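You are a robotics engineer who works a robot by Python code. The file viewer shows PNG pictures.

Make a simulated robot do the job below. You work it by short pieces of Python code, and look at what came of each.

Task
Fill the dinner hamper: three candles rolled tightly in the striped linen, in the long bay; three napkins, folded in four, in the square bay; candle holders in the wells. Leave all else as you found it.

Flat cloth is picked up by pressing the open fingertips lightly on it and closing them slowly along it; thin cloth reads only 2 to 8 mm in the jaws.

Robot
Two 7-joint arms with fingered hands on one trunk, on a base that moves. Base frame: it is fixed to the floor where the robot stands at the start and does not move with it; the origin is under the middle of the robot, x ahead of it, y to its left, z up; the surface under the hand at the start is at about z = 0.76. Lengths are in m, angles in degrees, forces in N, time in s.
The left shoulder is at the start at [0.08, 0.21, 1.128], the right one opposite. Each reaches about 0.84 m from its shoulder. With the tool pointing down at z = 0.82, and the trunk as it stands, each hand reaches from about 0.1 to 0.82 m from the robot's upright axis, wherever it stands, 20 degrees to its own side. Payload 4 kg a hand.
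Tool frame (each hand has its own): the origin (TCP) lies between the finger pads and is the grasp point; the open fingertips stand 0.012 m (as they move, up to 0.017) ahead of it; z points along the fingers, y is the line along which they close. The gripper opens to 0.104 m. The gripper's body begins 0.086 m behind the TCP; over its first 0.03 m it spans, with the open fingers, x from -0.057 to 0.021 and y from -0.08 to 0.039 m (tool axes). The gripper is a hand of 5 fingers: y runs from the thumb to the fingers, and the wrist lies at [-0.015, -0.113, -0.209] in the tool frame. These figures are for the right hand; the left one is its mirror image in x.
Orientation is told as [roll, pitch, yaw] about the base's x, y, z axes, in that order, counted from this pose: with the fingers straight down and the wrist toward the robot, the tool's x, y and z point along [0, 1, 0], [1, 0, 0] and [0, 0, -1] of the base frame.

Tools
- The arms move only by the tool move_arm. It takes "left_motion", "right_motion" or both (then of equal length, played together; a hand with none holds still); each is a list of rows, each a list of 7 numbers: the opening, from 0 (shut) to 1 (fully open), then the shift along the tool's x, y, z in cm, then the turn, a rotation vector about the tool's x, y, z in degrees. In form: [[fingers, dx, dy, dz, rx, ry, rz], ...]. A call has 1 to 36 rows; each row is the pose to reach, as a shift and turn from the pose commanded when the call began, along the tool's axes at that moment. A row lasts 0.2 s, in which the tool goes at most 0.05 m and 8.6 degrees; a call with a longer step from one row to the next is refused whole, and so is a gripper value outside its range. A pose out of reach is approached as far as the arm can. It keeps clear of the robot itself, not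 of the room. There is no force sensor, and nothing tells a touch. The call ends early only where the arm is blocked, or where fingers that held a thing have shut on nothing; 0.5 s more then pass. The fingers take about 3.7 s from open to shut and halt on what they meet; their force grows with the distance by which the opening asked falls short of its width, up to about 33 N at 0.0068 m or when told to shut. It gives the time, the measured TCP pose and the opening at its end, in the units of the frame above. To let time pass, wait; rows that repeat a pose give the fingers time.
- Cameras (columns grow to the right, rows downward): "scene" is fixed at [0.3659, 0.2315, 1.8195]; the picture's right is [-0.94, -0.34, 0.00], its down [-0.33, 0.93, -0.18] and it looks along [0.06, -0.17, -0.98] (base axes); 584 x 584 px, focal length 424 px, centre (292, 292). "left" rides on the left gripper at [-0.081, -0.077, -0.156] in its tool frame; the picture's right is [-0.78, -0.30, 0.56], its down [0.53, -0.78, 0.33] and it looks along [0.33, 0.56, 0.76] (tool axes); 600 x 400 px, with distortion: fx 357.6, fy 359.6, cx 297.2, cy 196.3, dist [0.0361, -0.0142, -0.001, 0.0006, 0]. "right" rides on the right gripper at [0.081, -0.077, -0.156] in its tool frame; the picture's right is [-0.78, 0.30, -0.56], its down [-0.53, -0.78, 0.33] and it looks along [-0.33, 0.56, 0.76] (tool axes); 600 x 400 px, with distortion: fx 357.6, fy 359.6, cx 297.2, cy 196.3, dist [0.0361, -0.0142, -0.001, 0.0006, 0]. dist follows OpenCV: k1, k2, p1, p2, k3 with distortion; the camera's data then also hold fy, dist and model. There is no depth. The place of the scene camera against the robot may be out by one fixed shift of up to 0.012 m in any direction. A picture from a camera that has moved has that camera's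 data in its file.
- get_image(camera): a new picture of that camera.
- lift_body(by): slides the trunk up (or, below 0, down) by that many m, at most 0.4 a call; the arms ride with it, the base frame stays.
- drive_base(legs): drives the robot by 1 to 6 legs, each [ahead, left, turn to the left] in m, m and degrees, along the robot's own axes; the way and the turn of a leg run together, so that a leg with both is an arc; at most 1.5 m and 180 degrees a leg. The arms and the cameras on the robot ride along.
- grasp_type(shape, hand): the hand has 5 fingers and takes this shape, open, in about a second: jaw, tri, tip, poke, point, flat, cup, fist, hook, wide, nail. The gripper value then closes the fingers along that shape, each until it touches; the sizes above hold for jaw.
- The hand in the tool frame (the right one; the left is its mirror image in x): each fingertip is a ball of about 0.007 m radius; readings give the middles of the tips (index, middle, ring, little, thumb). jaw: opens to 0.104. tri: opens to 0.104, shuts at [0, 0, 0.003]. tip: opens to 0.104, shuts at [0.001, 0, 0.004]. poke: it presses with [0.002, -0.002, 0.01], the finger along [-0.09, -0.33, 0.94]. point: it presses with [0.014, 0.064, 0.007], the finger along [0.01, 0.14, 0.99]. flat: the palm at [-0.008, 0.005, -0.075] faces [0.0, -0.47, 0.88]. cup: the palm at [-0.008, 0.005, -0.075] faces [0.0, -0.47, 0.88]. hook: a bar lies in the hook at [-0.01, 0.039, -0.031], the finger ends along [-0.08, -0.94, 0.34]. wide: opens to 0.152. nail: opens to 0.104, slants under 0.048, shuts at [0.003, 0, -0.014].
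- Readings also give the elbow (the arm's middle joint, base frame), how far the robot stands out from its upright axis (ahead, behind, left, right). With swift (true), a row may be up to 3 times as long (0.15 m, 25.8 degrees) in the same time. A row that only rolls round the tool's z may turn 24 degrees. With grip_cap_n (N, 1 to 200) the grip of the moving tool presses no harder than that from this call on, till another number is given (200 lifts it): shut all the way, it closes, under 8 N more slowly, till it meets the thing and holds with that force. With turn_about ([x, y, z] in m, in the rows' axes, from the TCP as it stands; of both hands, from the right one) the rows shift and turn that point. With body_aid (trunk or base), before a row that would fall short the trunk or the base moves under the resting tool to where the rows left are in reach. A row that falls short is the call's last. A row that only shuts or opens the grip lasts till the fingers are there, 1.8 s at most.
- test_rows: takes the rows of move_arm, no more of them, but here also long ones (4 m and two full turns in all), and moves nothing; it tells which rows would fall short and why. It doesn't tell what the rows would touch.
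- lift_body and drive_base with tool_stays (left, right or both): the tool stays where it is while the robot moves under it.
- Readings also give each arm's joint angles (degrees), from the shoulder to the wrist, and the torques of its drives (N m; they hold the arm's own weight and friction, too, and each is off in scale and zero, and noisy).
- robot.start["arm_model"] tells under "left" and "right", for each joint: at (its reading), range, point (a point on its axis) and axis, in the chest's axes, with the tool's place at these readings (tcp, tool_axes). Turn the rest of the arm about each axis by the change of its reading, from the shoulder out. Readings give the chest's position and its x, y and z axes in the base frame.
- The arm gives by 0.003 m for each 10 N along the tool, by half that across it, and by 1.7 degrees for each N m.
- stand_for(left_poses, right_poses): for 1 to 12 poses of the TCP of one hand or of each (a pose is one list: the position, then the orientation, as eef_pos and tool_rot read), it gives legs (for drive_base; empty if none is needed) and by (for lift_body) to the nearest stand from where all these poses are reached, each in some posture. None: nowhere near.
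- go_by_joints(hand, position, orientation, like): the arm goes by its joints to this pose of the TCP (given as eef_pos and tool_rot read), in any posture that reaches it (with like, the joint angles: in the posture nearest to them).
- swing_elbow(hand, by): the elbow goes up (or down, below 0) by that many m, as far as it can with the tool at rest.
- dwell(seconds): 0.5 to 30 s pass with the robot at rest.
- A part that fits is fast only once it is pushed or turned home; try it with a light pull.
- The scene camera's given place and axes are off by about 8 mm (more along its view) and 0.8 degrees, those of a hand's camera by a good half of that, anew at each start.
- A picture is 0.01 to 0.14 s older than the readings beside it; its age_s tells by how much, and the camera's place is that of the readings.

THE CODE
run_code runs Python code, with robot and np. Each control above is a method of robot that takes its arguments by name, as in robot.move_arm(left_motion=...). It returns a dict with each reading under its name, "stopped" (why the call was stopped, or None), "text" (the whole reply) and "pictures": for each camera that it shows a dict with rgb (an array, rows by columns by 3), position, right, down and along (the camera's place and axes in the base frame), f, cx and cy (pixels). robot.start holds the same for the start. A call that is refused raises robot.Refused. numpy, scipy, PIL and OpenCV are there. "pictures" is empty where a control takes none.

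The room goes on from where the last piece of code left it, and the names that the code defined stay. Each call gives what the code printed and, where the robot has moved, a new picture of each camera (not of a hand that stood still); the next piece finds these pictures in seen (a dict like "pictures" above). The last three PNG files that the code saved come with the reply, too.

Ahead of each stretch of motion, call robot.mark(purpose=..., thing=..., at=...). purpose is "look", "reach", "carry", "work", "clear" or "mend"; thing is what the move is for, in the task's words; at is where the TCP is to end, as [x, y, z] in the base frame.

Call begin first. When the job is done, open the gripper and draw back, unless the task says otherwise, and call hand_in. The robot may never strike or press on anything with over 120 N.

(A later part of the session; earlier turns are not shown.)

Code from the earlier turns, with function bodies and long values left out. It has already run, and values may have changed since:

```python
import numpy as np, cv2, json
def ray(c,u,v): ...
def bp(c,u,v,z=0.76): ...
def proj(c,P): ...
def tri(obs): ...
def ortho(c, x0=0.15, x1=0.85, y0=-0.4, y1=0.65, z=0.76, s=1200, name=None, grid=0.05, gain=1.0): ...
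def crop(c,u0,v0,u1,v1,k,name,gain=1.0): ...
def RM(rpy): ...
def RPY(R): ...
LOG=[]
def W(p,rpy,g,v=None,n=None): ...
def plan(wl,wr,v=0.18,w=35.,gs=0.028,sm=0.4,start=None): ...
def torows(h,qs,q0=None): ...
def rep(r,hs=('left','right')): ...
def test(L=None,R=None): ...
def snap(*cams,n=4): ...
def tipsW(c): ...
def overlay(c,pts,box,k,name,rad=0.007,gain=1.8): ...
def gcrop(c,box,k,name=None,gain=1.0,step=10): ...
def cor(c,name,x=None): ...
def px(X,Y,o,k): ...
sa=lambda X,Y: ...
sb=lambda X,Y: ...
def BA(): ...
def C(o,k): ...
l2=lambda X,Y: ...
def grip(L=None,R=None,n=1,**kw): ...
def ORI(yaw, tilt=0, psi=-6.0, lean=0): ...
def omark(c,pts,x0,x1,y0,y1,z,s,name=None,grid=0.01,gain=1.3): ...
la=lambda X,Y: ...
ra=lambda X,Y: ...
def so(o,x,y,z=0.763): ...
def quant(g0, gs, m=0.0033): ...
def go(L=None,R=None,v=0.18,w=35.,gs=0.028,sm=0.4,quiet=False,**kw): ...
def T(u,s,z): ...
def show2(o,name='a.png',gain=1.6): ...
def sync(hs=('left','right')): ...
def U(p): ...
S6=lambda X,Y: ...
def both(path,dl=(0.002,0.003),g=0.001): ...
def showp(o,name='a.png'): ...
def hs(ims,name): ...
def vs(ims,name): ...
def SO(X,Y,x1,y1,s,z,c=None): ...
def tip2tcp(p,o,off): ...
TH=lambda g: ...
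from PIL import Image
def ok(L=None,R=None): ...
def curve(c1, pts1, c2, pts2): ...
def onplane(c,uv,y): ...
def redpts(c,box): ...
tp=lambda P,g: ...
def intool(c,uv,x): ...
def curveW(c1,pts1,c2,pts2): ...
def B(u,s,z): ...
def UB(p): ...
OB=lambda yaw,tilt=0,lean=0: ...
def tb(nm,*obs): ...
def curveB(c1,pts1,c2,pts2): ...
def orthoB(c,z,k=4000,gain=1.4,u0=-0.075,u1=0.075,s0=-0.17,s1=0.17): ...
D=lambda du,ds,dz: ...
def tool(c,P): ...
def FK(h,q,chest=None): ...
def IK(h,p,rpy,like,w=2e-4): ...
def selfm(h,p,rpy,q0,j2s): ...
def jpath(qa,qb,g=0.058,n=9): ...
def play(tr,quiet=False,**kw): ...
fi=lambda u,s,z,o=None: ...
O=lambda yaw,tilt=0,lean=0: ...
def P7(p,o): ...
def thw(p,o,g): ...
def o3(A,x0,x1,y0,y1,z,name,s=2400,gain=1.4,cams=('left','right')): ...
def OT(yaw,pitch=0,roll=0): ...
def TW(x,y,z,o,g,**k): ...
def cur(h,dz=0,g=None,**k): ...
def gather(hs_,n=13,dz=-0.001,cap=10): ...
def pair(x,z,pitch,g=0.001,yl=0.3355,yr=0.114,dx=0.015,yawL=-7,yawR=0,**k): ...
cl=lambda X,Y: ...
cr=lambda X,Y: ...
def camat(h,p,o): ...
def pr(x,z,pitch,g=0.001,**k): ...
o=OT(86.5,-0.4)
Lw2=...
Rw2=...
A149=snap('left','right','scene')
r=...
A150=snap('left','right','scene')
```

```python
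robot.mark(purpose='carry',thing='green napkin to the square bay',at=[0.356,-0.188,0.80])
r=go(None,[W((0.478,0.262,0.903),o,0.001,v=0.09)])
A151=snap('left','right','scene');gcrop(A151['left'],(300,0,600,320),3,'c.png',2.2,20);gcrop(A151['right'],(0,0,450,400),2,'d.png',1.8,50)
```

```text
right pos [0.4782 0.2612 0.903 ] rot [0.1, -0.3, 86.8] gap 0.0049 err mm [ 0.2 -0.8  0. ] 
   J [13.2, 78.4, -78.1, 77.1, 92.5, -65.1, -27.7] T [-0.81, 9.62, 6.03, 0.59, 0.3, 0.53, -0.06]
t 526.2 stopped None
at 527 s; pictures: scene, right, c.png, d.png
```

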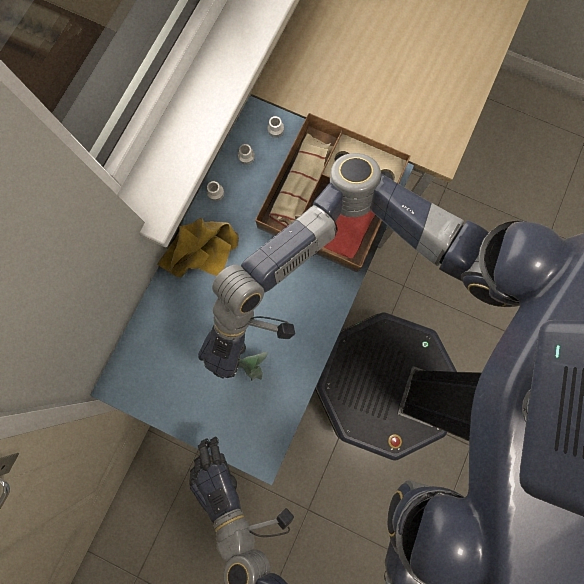

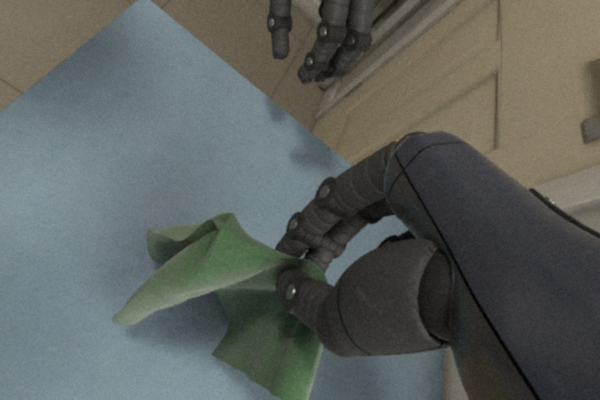

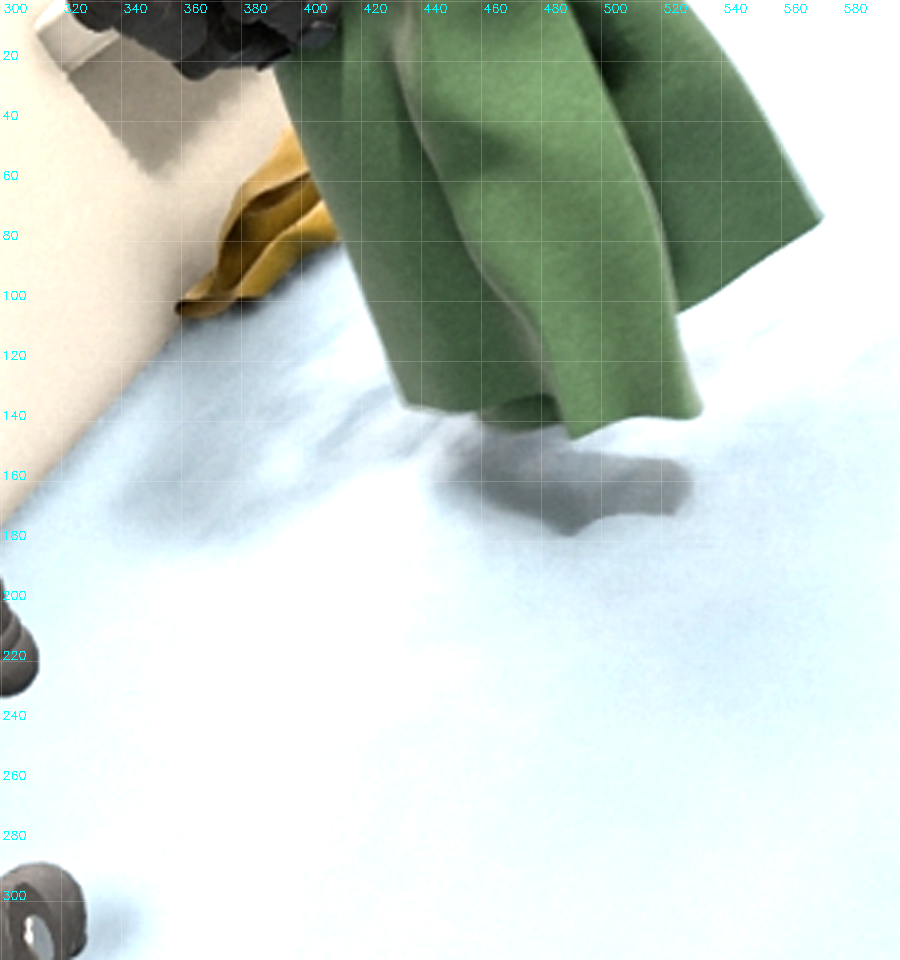

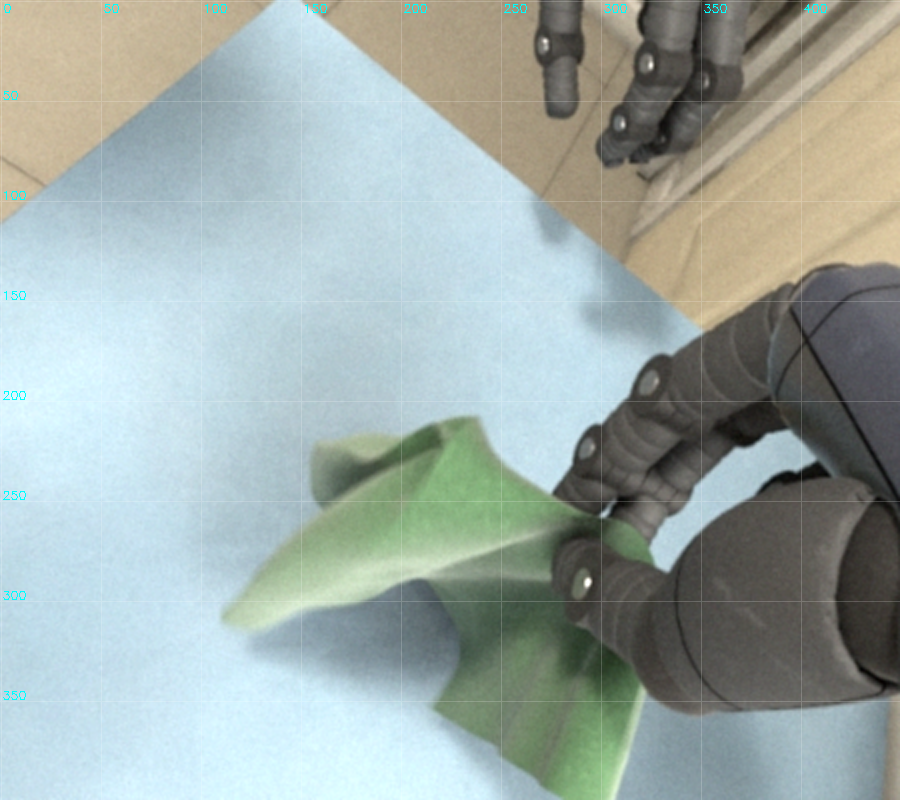

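```python
A152=snap('left','right','scene',n=6)
gcrop(A152['left'],(340,0,600,200),4,'c.png',2.2,20);gcrop(A152['right'],(90,190,400,400),4,'d.png',1.9,20);gcrop(A152['scene'],(190,310,300,400),9,'s.png',2.4,10)
print(tri([(A151['right'],110,310),(A151['left'],573,72)]))
print(tri([(A151['right'],156,224),(A151['left'],532,138)]))
for u,v in[(217,353),(285,399),(308,399),(322,350),(233,208)]: print((u,v),[np.round(bp(A151['right'],u,v,z),3) for z in (0.775,0.80,0.83,0.86,0.89)])
```

```text
(array([0.4179, 0.2253, 0.7903]), [0.0003819596910611012, 0.000381959691061187])
(array([0.4192, 0.292 , 0.7876]), [0.0024733048516570634, 0.0024733048516569194])
(217, 353) [array([0.503, 0.226, 0.775]), array([0.493, 0.222, 0.8  ]), array([0.481, 0.219, 0.83 ]), array([0.47 , 0.215, 0.86 ]), array([0.458, 0.211, 0.89 ])]
(285, 399) [array([0.572, 0.212, 0.775]), array([0.556, 0.21 , 0.8  ]), array([0.537, 0.208, 0.83 ]), array([0.518, 0.205, 0.86 ]), array([0.499, 0.203, 0.89 ])]
(308, 399) [array([0.594, 0.218, 0.775]), array([0.576, 0.216, 0.8  ]), array([0.555, 0.212, 0.83 ]), array([0.533, 0.209, 0.86 ]), array([0.512, 0.206, 0.89 ])]
(322, 350) [array([0.598, 0.259, 0.775]), array([0.58 , 0.253, 0.8  ]), array([0.558, 0.245, 0.83 ]), array([0.536, 0.238, 0.86 ]), array([0.515, 0.23 , 0.89 ])]
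(233, 208) [array([0.47 , 0.341, 0.775]), array([0.463, 0.328, 0.8  ]), array([0.455, 0.311, 0.83 ]), array([0.447, 0.295, 0.86 ]), array([0.439, 0.279, 0.89 ])]
at 528 s; pictures: c.png, d.png, s.png
```

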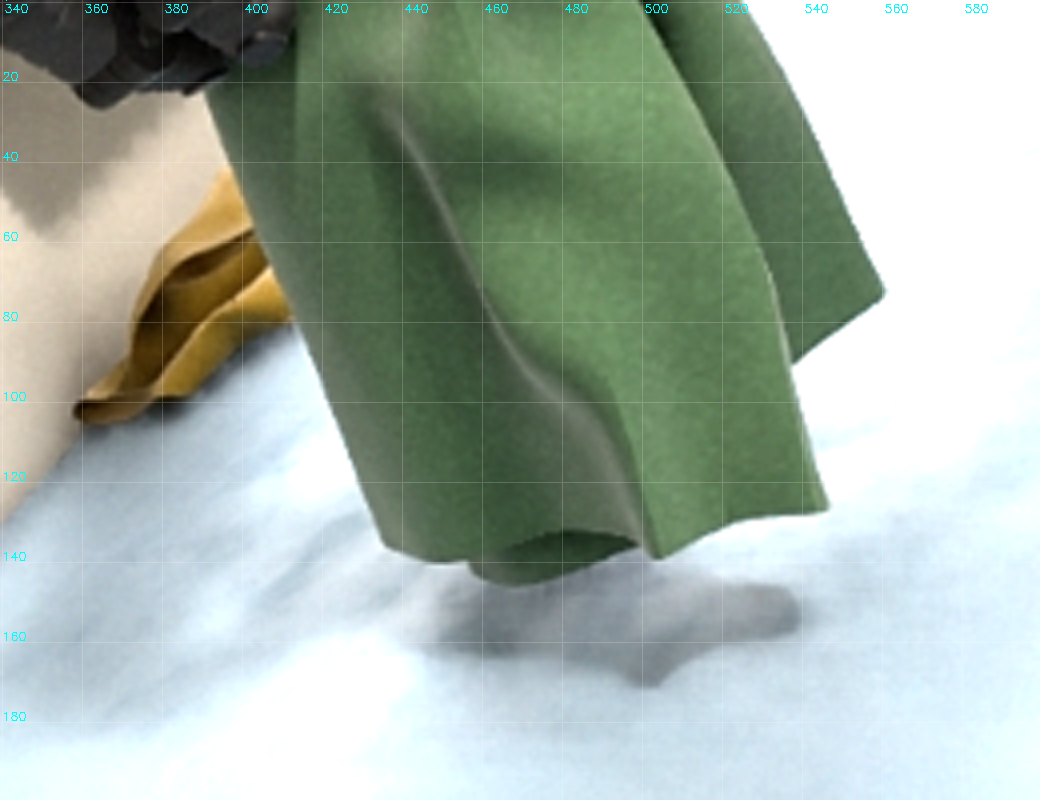

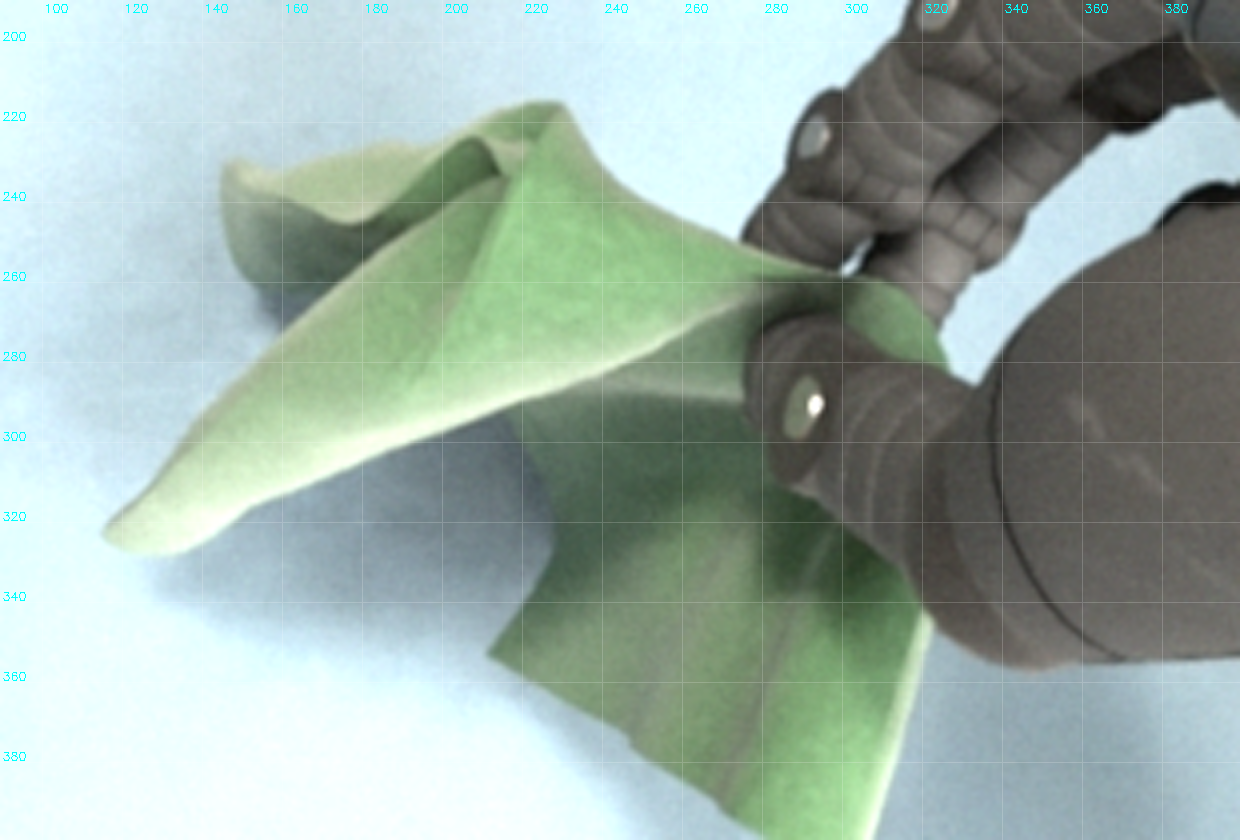

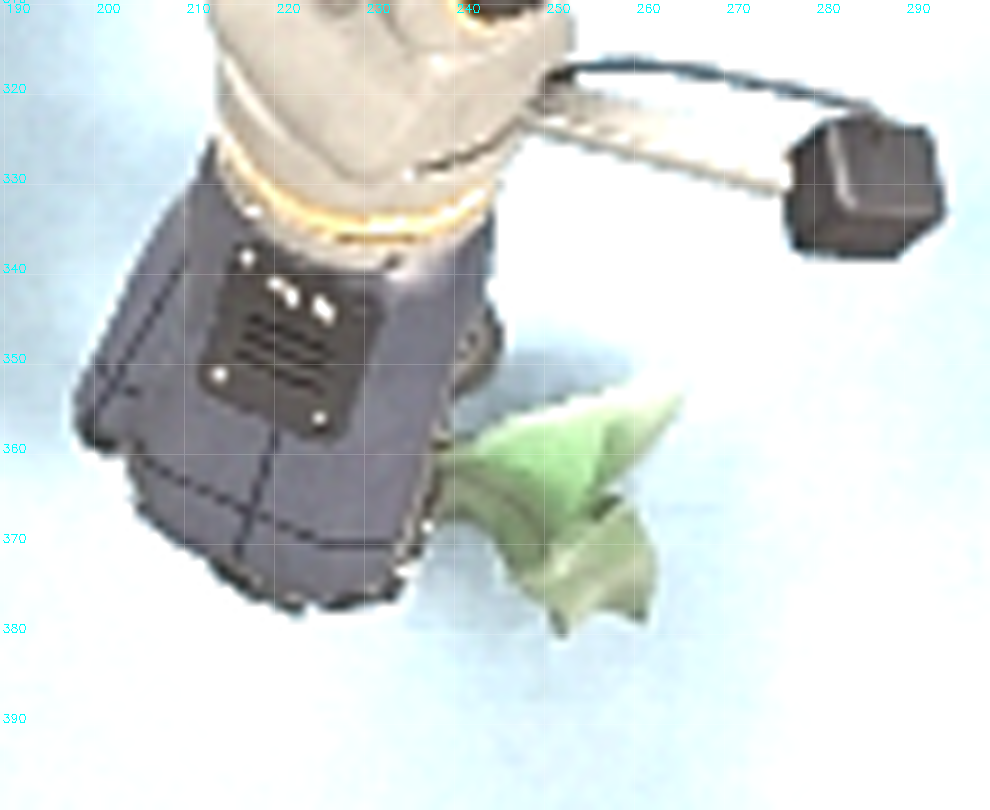

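```python
Rw=[W((0.405,0.11,0.902),OT(94,-4),0.001),W((0.374,0.02,0.898),OT(96,-8),0.001),W((0.369,-0.06,0.882),OT(96,-15),0.001,v=0.07),W((0.365,-0.105,0.858),OT(92,-20),0.001,v=0.07)]
print(ok(None,Rw))
r=go(None,Rw,v=0.15,sm=0.6)
A153=snap('left','right','scene');gcrop(A153['right'],(0,0,600,400),2,'c.png',1.6,50);ortho(A153['scene'],0.24,0.6,-0.3,0.06,0.82,2400,'s.png',grid=0.02,gain=1.9)
```

```text
OK
right pos [ 0.3642 -0.1062  0.8575] rot [0.3, -20.0, 92.1] gap 0.0049 err mm [-0.8 -1.2 -0.5] 
   J [83.6, 58.4, -79.4, 87.3, 115.1, -97.3, -85.6] T [-0.32, 7.77, 4.6, 2.42, 0.86, 0.02, -0.01]
t 532.6 stopped None
at 533 s; pictures: scene, right, c.png, s.png
```

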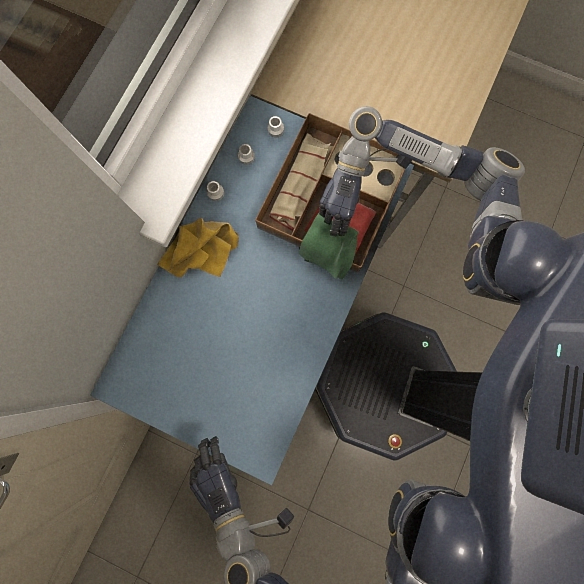

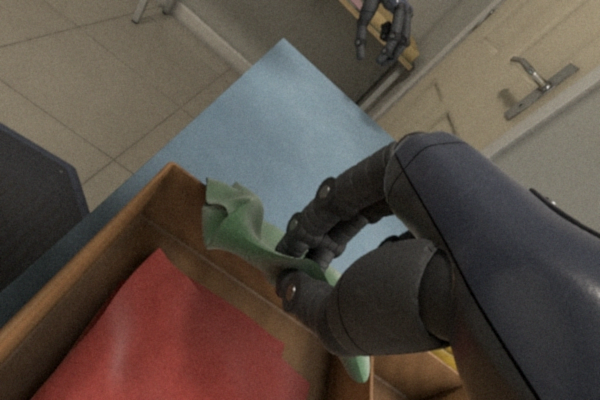

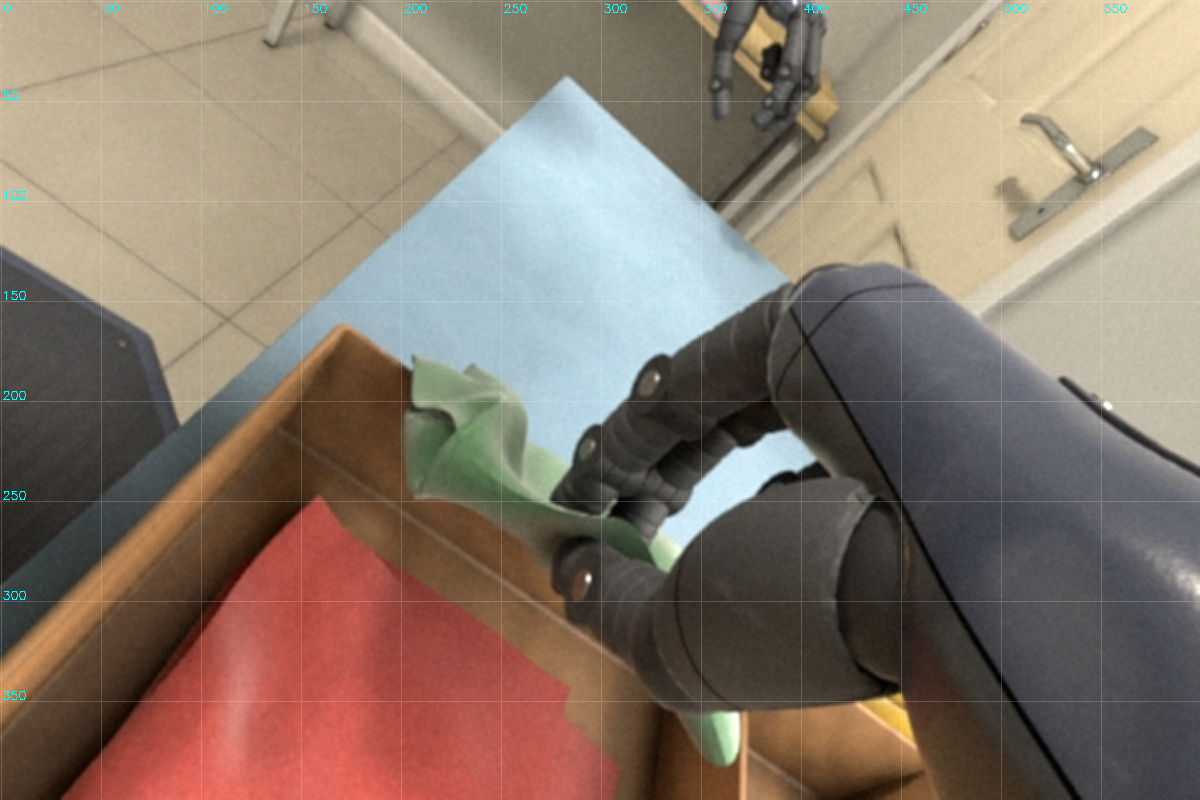

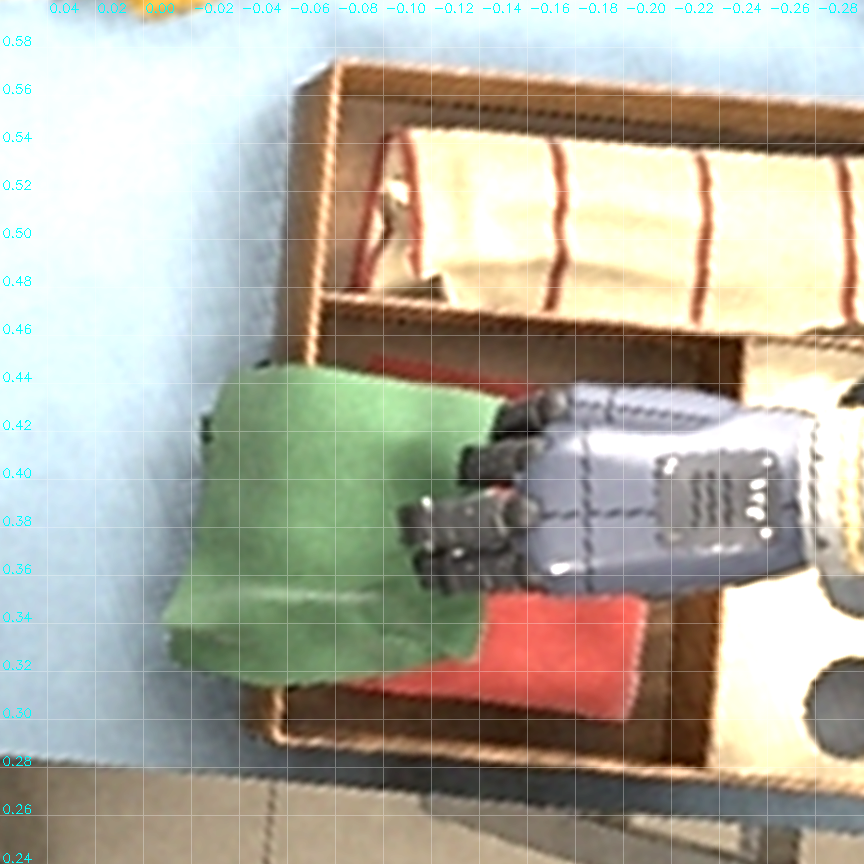

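```python
Rw=[W((0.360,-0.16,0.836),OT(90,-21),0.001,v=0.07),W((0.358,-0.196,0.820),OT(89,-21),0.001,v=0.06),W((0.359,-0.189,0.799),OT(89,-21),0.001,v=0.04)]
print(ok(None,Rw))
r=go(None,Rw,sm=0.3)
A154=snap('left','right','scene');gcrop(A154['right'],(0,0,600,400),2,'c.png',1.6,50);ortho(A154['scene'],0.24,0.6,-0.3,0.06,0.785,2400,'s.png',grid=0.02,gain=1.9)
```

```text
OK
right pos [ 0.3586 -0.1902  0.7991] rot [0.2, -21.0, 89.3] gap 0.0049 err mm [-0.4 -1.2  0.1] 
   J [85.3, 57.8, -80.5, 68.4, 112.7, -103.1, -102.9] T [-1.13, 8.75, 4.47, 1.84, 0.78, -0.19, -0.12]
t 535.6 stopped None
at 536 s; pictures: scene, right, c.png, s.png
```

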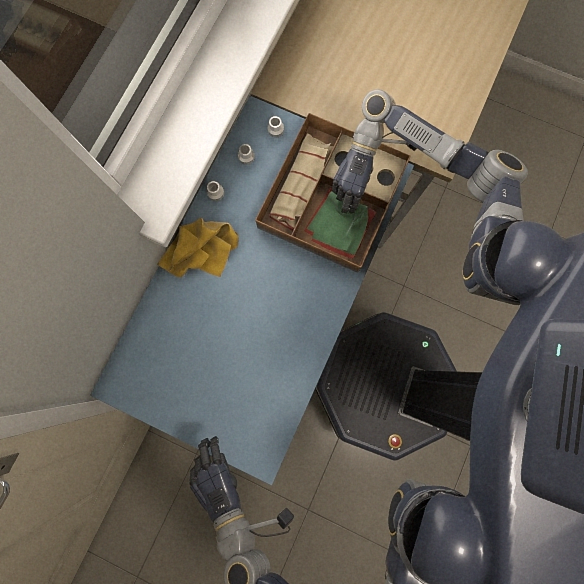

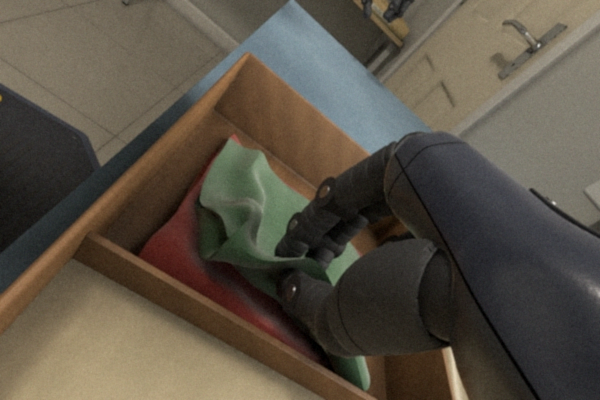

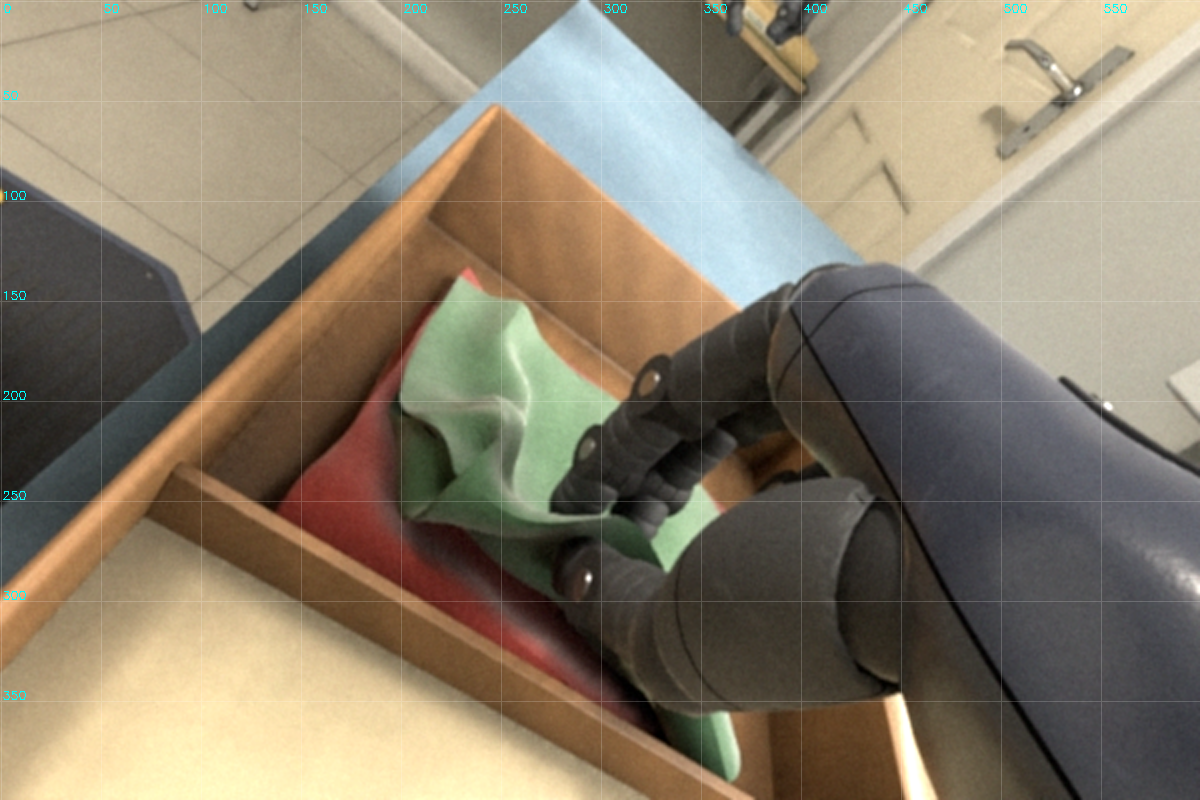

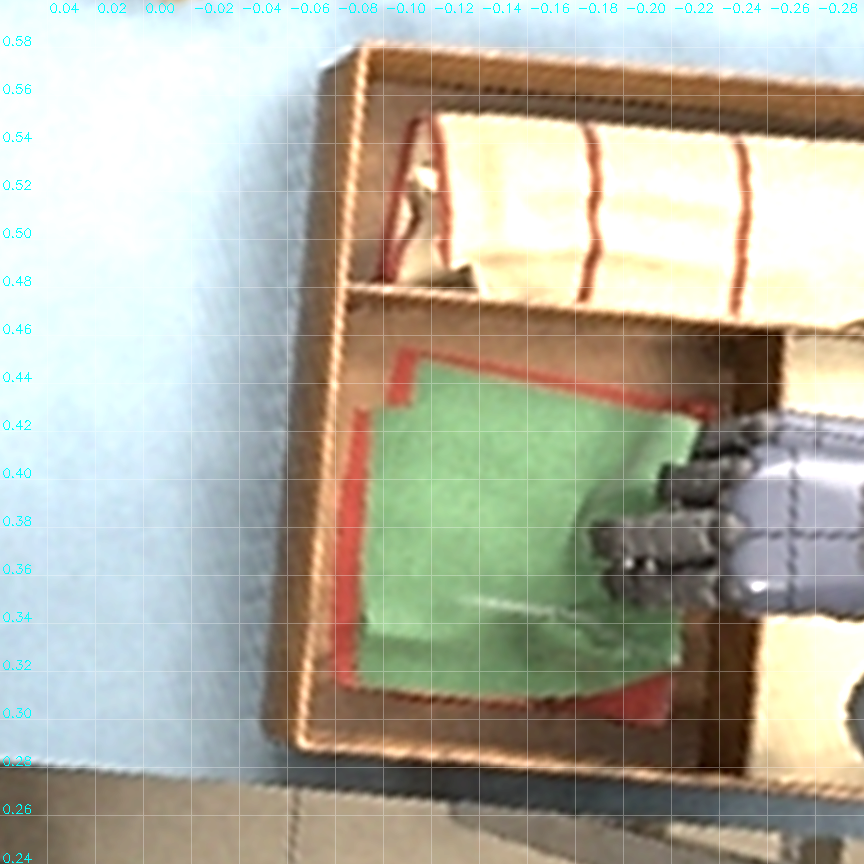

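```python
robot.mark(purpose='clear',thing='green napkin',at=[0.37,-0.16,0.87])
Rw=[W((0.3595,-0.184,0.797),OT(89,-19),0.024,n=5),W((0.36,-0.183,0.82),OT(88,-14),0.03,v=0.06),W((0.367,-0.17,0.865),OT(80,-12),0.03,v=0.12)]
r=go(None,Rw,sm=0.3)
A155=snap('left','right','scene');gcrop(A155['right'],(0,0,600,400),2,'c.png',1.6,50);ortho(A155['scene'],0.24,0.6,-0.3,0.06,0.785,2400,'s.png',grid=0.02,gain=1.9)
ortho(A155['scene'],0.56,0.82,-0.12,0.16,0.768,3600,'y.png',grid=0.02,gain=1.7)
```

```text
right pos [ 0.367  -0.1711  0.8652] rot [0.0, -11.7, 80.1] gap 0.0307 err mm [ 0.  -1.1  0.2] 
   J [90.0, 62.7, -77.2, 87.9, 110.7, -95.1, -80.9] T [-1.15, 7.8, 4.74, 1.73, 0.85, 0.05, 0.0]
t 538.2 stopped None
at 538 s; pictures: scene, right, c.png, s.png, y.png
```

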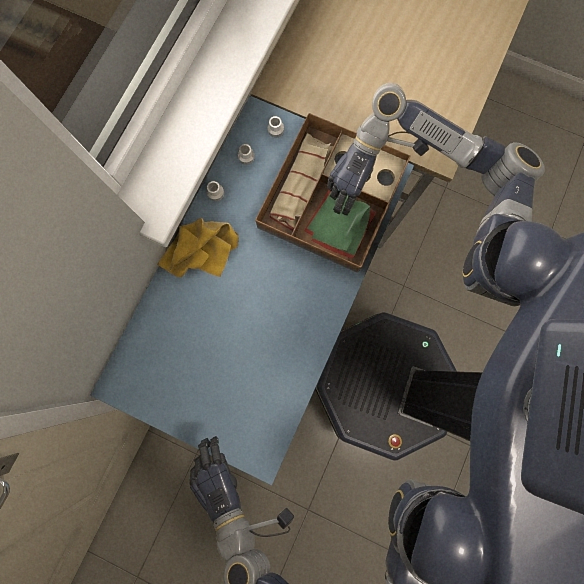

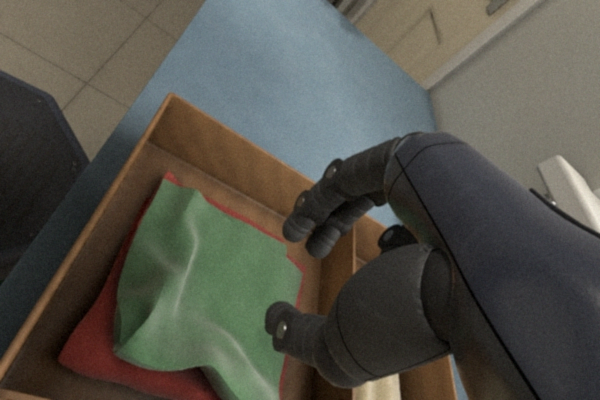

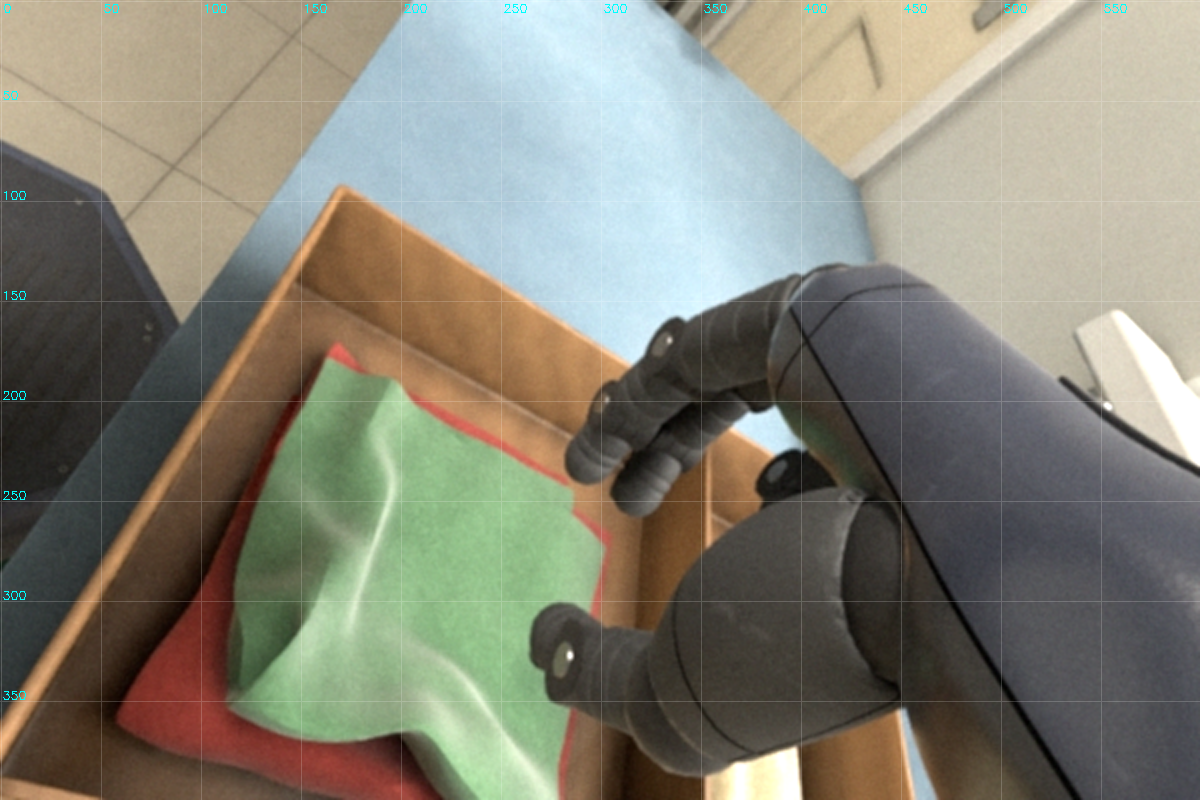

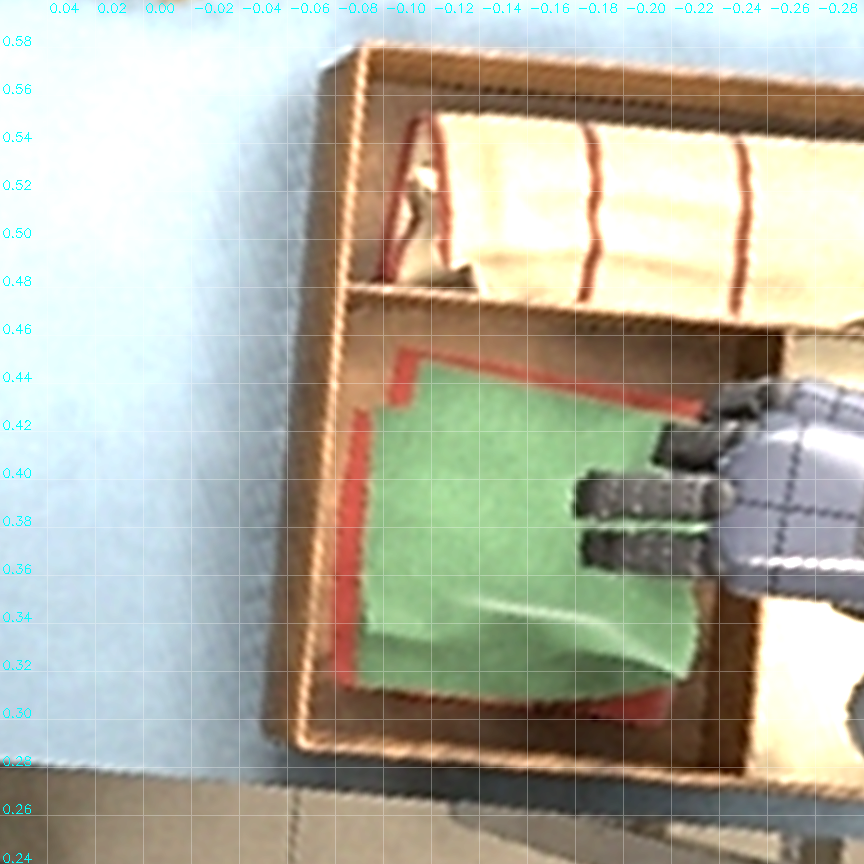

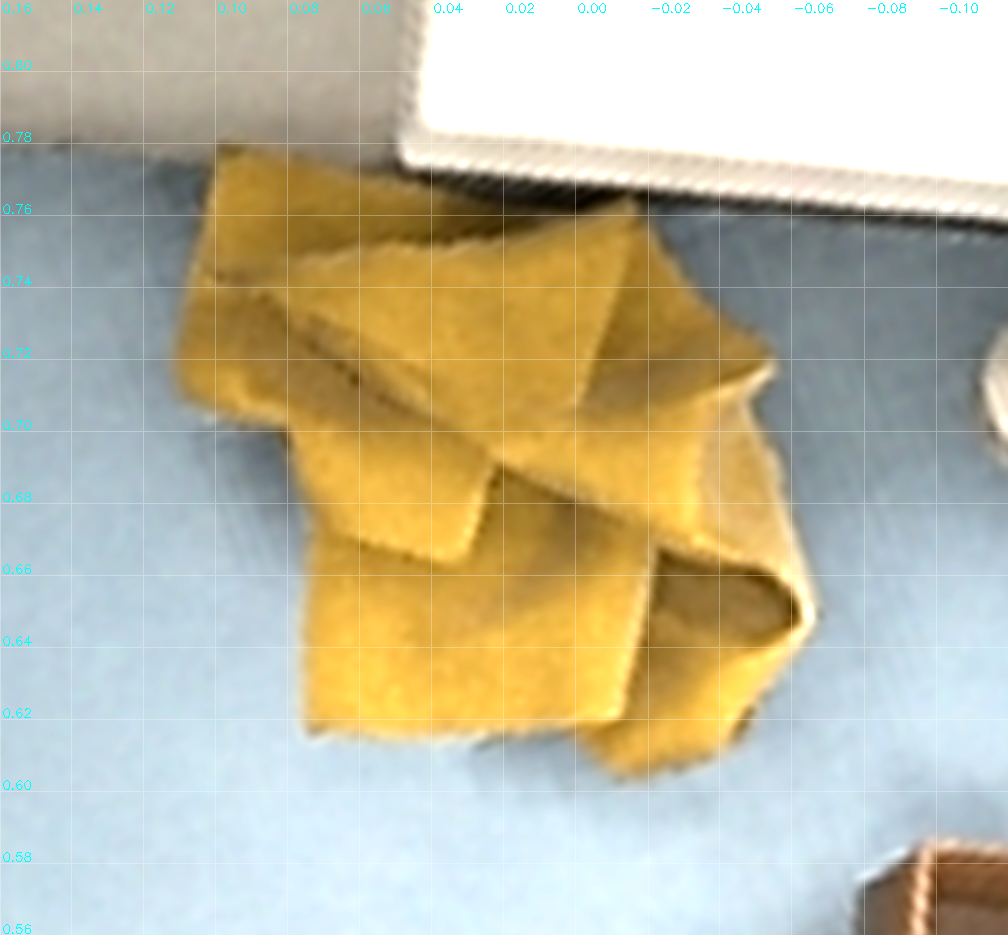

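```python
gcrop(A155['scene'],(300,180,390,270),10,'s.png',2.2,10)
gcrop(A155['right'],(40,160,320,400),4,'c.png',1.8,20)
# offset of the scene camera at the hamper: compare the hamper's near-left top corner
print(bp(A155['right'],171,93,0.822))
for z in (0.78,0.79,0.80,0.81,0.82):
    print(z,np.round(bp(A155['right'],113,351,z),4),np.round(bp(A155['scene'],370.5,207,z),4), np.round(bp(A155['right'],59,359,z),4))
```

```text
[ 0.282  -0.0498  0.822 ]
0.78 [ 0.3103 -0.2084  0.78  ] [ 0.3135 -0.2257  0.78  ] [ 0.2877 -0.2166  0.78  ]
0.79 [ 0.3084 -0.2109  0.79  ] [ 0.314  -0.2213  0.79  ] [ 0.2868 -0.2187  0.79  ]
0.8 [ 0.3065 -0.2133  0.8   ] [ 0.3145 -0.2169  0.8   ] [ 0.2859 -0.2208  0.8   ]
0.81 [ 0.3046 -0.2158  0.81  ] [ 0.315  -0.2125  0.81  ] [ 0.2851 -0.2229  0.81  ]
0.82 [ 0.3027 -0.2182  0.82  ] [ 0.3156 -0.2081  0.82  ] [ 0.2842 -0.2249  0.82  ]
at 538 s; pictures: s.png, c.png
```

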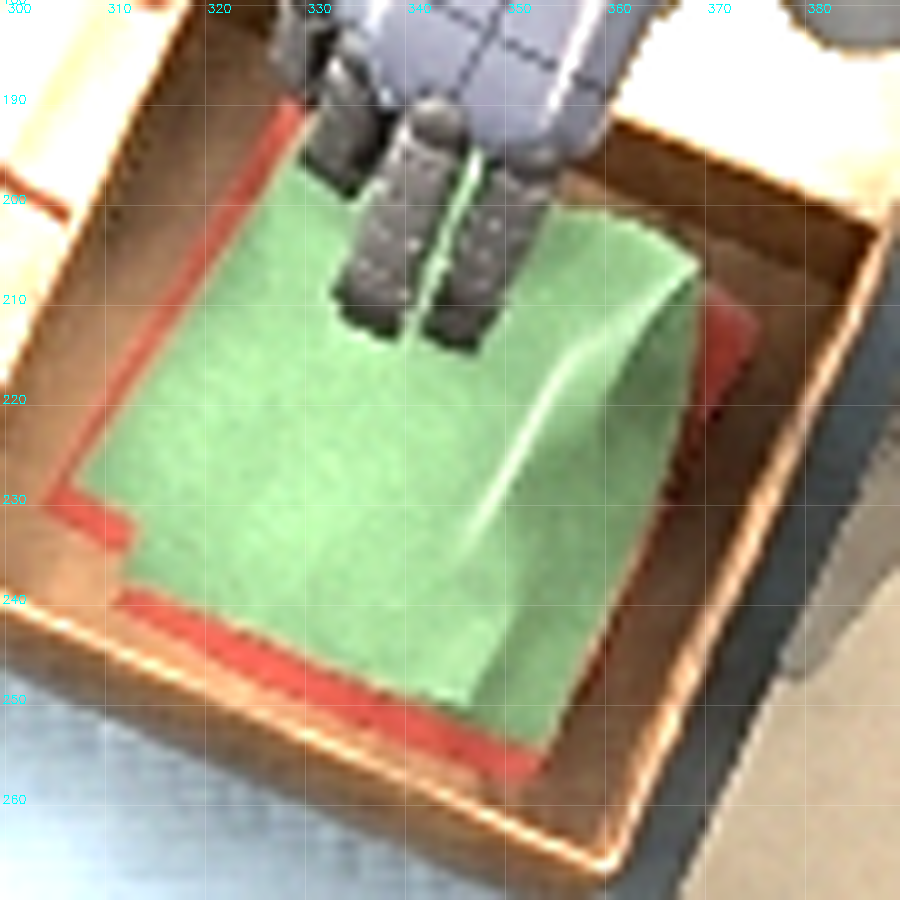

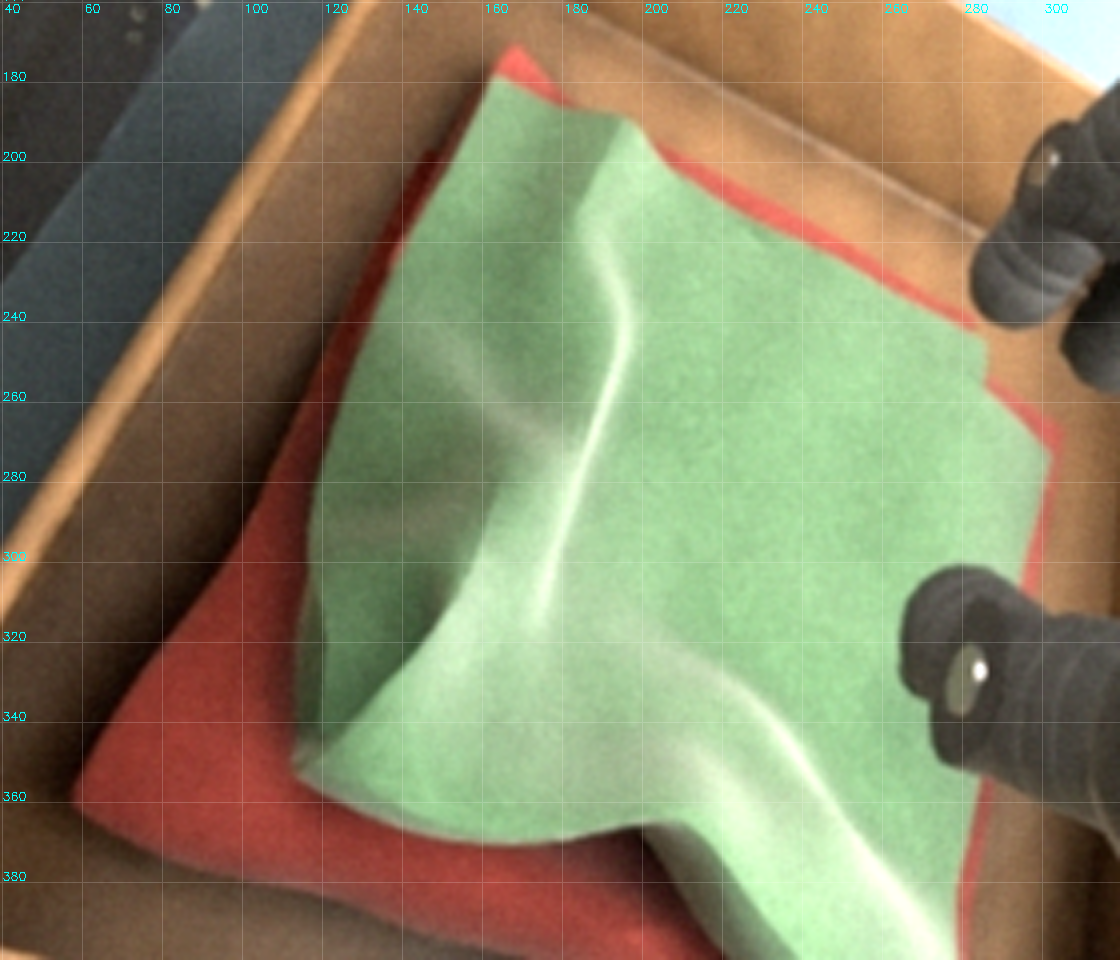

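```python
best=[]
for i,A in enumerate(LOG):
    for h in('left','right'):
        if h in A:
            im=A[h]['rgb'].astype(int);m=(im[...,0]>1.22*im[...,1])&(im[...,0]<1.6*im[...,1])&(im[...,1]>2.2*im[...,2])&(im[...,0]>50)
            uv=proj(A[h],np.array([0.67,0.04,0.77]))
            if 0<uv[0]<600 and 0<uv[1]<400:
                u,v=int(uv[0]),int(uv[1]);best.append((m[max(0,v-90):v+90,max(0,u-90):u+90].sum(),i,h,u,v))
best.sort(reverse=True);print(best[:16],len(LOG))
def yc(i,h,k=4,r=75,gain=1.8):
    uv=proj(LOG[i][h],np.array([0.67,0.04,0.77]));u=int(np.clip(uv[0],r,600-r));v=int(np.clip(uv[1],r,400-r))
    return gcrop(LOG[i][h],(u-r,v-r,u+r,v+r),k,None,gain,20)
ims=[yc(i,h,3,90) for _,i,h,_,_ in best[:6]]
Image.fromarray(np.vstack([np.hstack(ims[:3]),np.hstack(ims[3:])])).save('c.png')
```

```text
[(np.int64(8004), 129, 'right', 258, 43), (np.int64(5001), 107, 'right', 14, 34), (np.int64(4926), 101, 'right', 30, 32), (np.int64(4809), 102, 'right', 19, 25), (np.int64(4743), 11, 'left', 244, 61), (np.int64(4680), 62, 'left', 0, 160), (np.int64(4218), 115, 'right', 10, 4), (np.int64(3978), 35, 'left', 275, 13), (np.int64(3904), 113, 'right', 0, 18), (np.int64(3858), 82, 'right', 459, 108), (np.int64(3816), 83, 'right', 459, 108), (np.int64(3806), 84, 'right', 459, 108), (np.int64(3784), 34, 'left', 284, 12), (np.int64(3636), 135, 'right', 418, 145), (np.int64(3606), 136, 'right', 396, 158), (np.int64(3587), 134, 'right', 416, 146)] 166
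at 538 s; pictures: c.png
```

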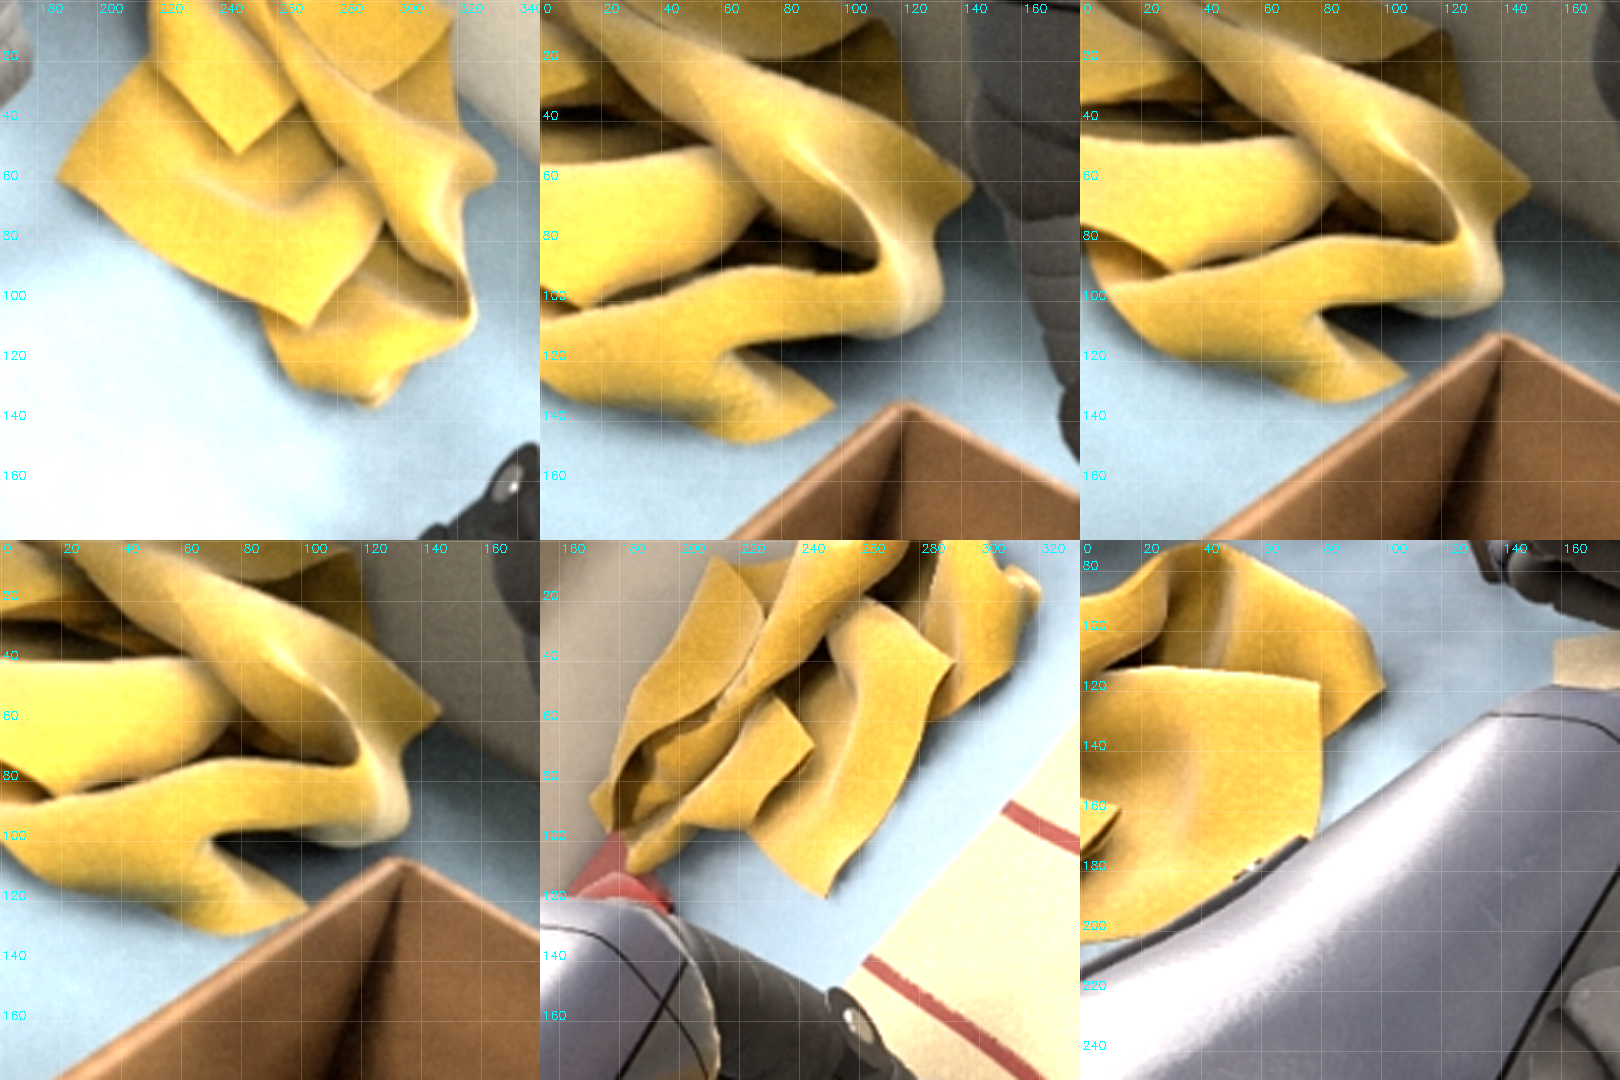

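```python
oL=OT(-38,-28)
Lw=[W((0.50,0.33,0.85),OT(-40,-30),0.03),TW(0.61,0.085,0.805,oL,0.03),TW(0.619,0.071,0.788,oL,0.03,v=0.08)]
Rw=[W((0.385,-0.14,0.885),OT(62,-14),0.03),W((0.42,-0.08,0.885),OT(36,-17),0.03),W((0.425,-0.07,0.885),OT(32,-18),0.03)]
print(ok(Lw,Rw))
robot.mark(purpose='reach',thing='yellow napkin (near-left corner)',at=[0.634,0.06,0.78])
r=go(Lw,Rw,v=0.2,w=40)
A156=snap('left','right','scene');show2(A156,'a.png',1.4);o3(A156,0.56,0.78,-0.08,0.14,0.765,'o.png',s=3000)
print(tipsW(A156['left']))
```

```text
OK
left pos [0.6332 0.0588 0.8008] rot [-0.2, -28.0, -37.8] gap 0.0307 err mm [ 0.  -1.1 -0.2] 
   J [9.1, 72.4, -106.2, 64.7, 3.2, -20.5, 85.9] T [-0.29, 11.97, 6.01, 2.42, -0.42, 0.15, -0.13]
right pos [ 0.4252 -0.0711  0.8847] rot [0.1, -17.9, 32.2] gap 0.0307 err mm [ 0.2 -1.1 -0.3] 
   J [99.6, 50.9, -88.9, 121.5, 72.1, -57.4, -19.0] T [-0.28, 4.67, 4.43, 2.61, 0.23, 0.93, -0.01]
t 542.3 stopped None
[[0.6452 0.0387 0.8075]
 [0.6555 0.0526 0.8078]
 [0.6231 0.0989 0.8461]
 [0.627  0.1112 0.8514]
 [0.6177 0.0702 0.7877]]
at 542 s; pictures: scene, right, left, a.png, o.png
```

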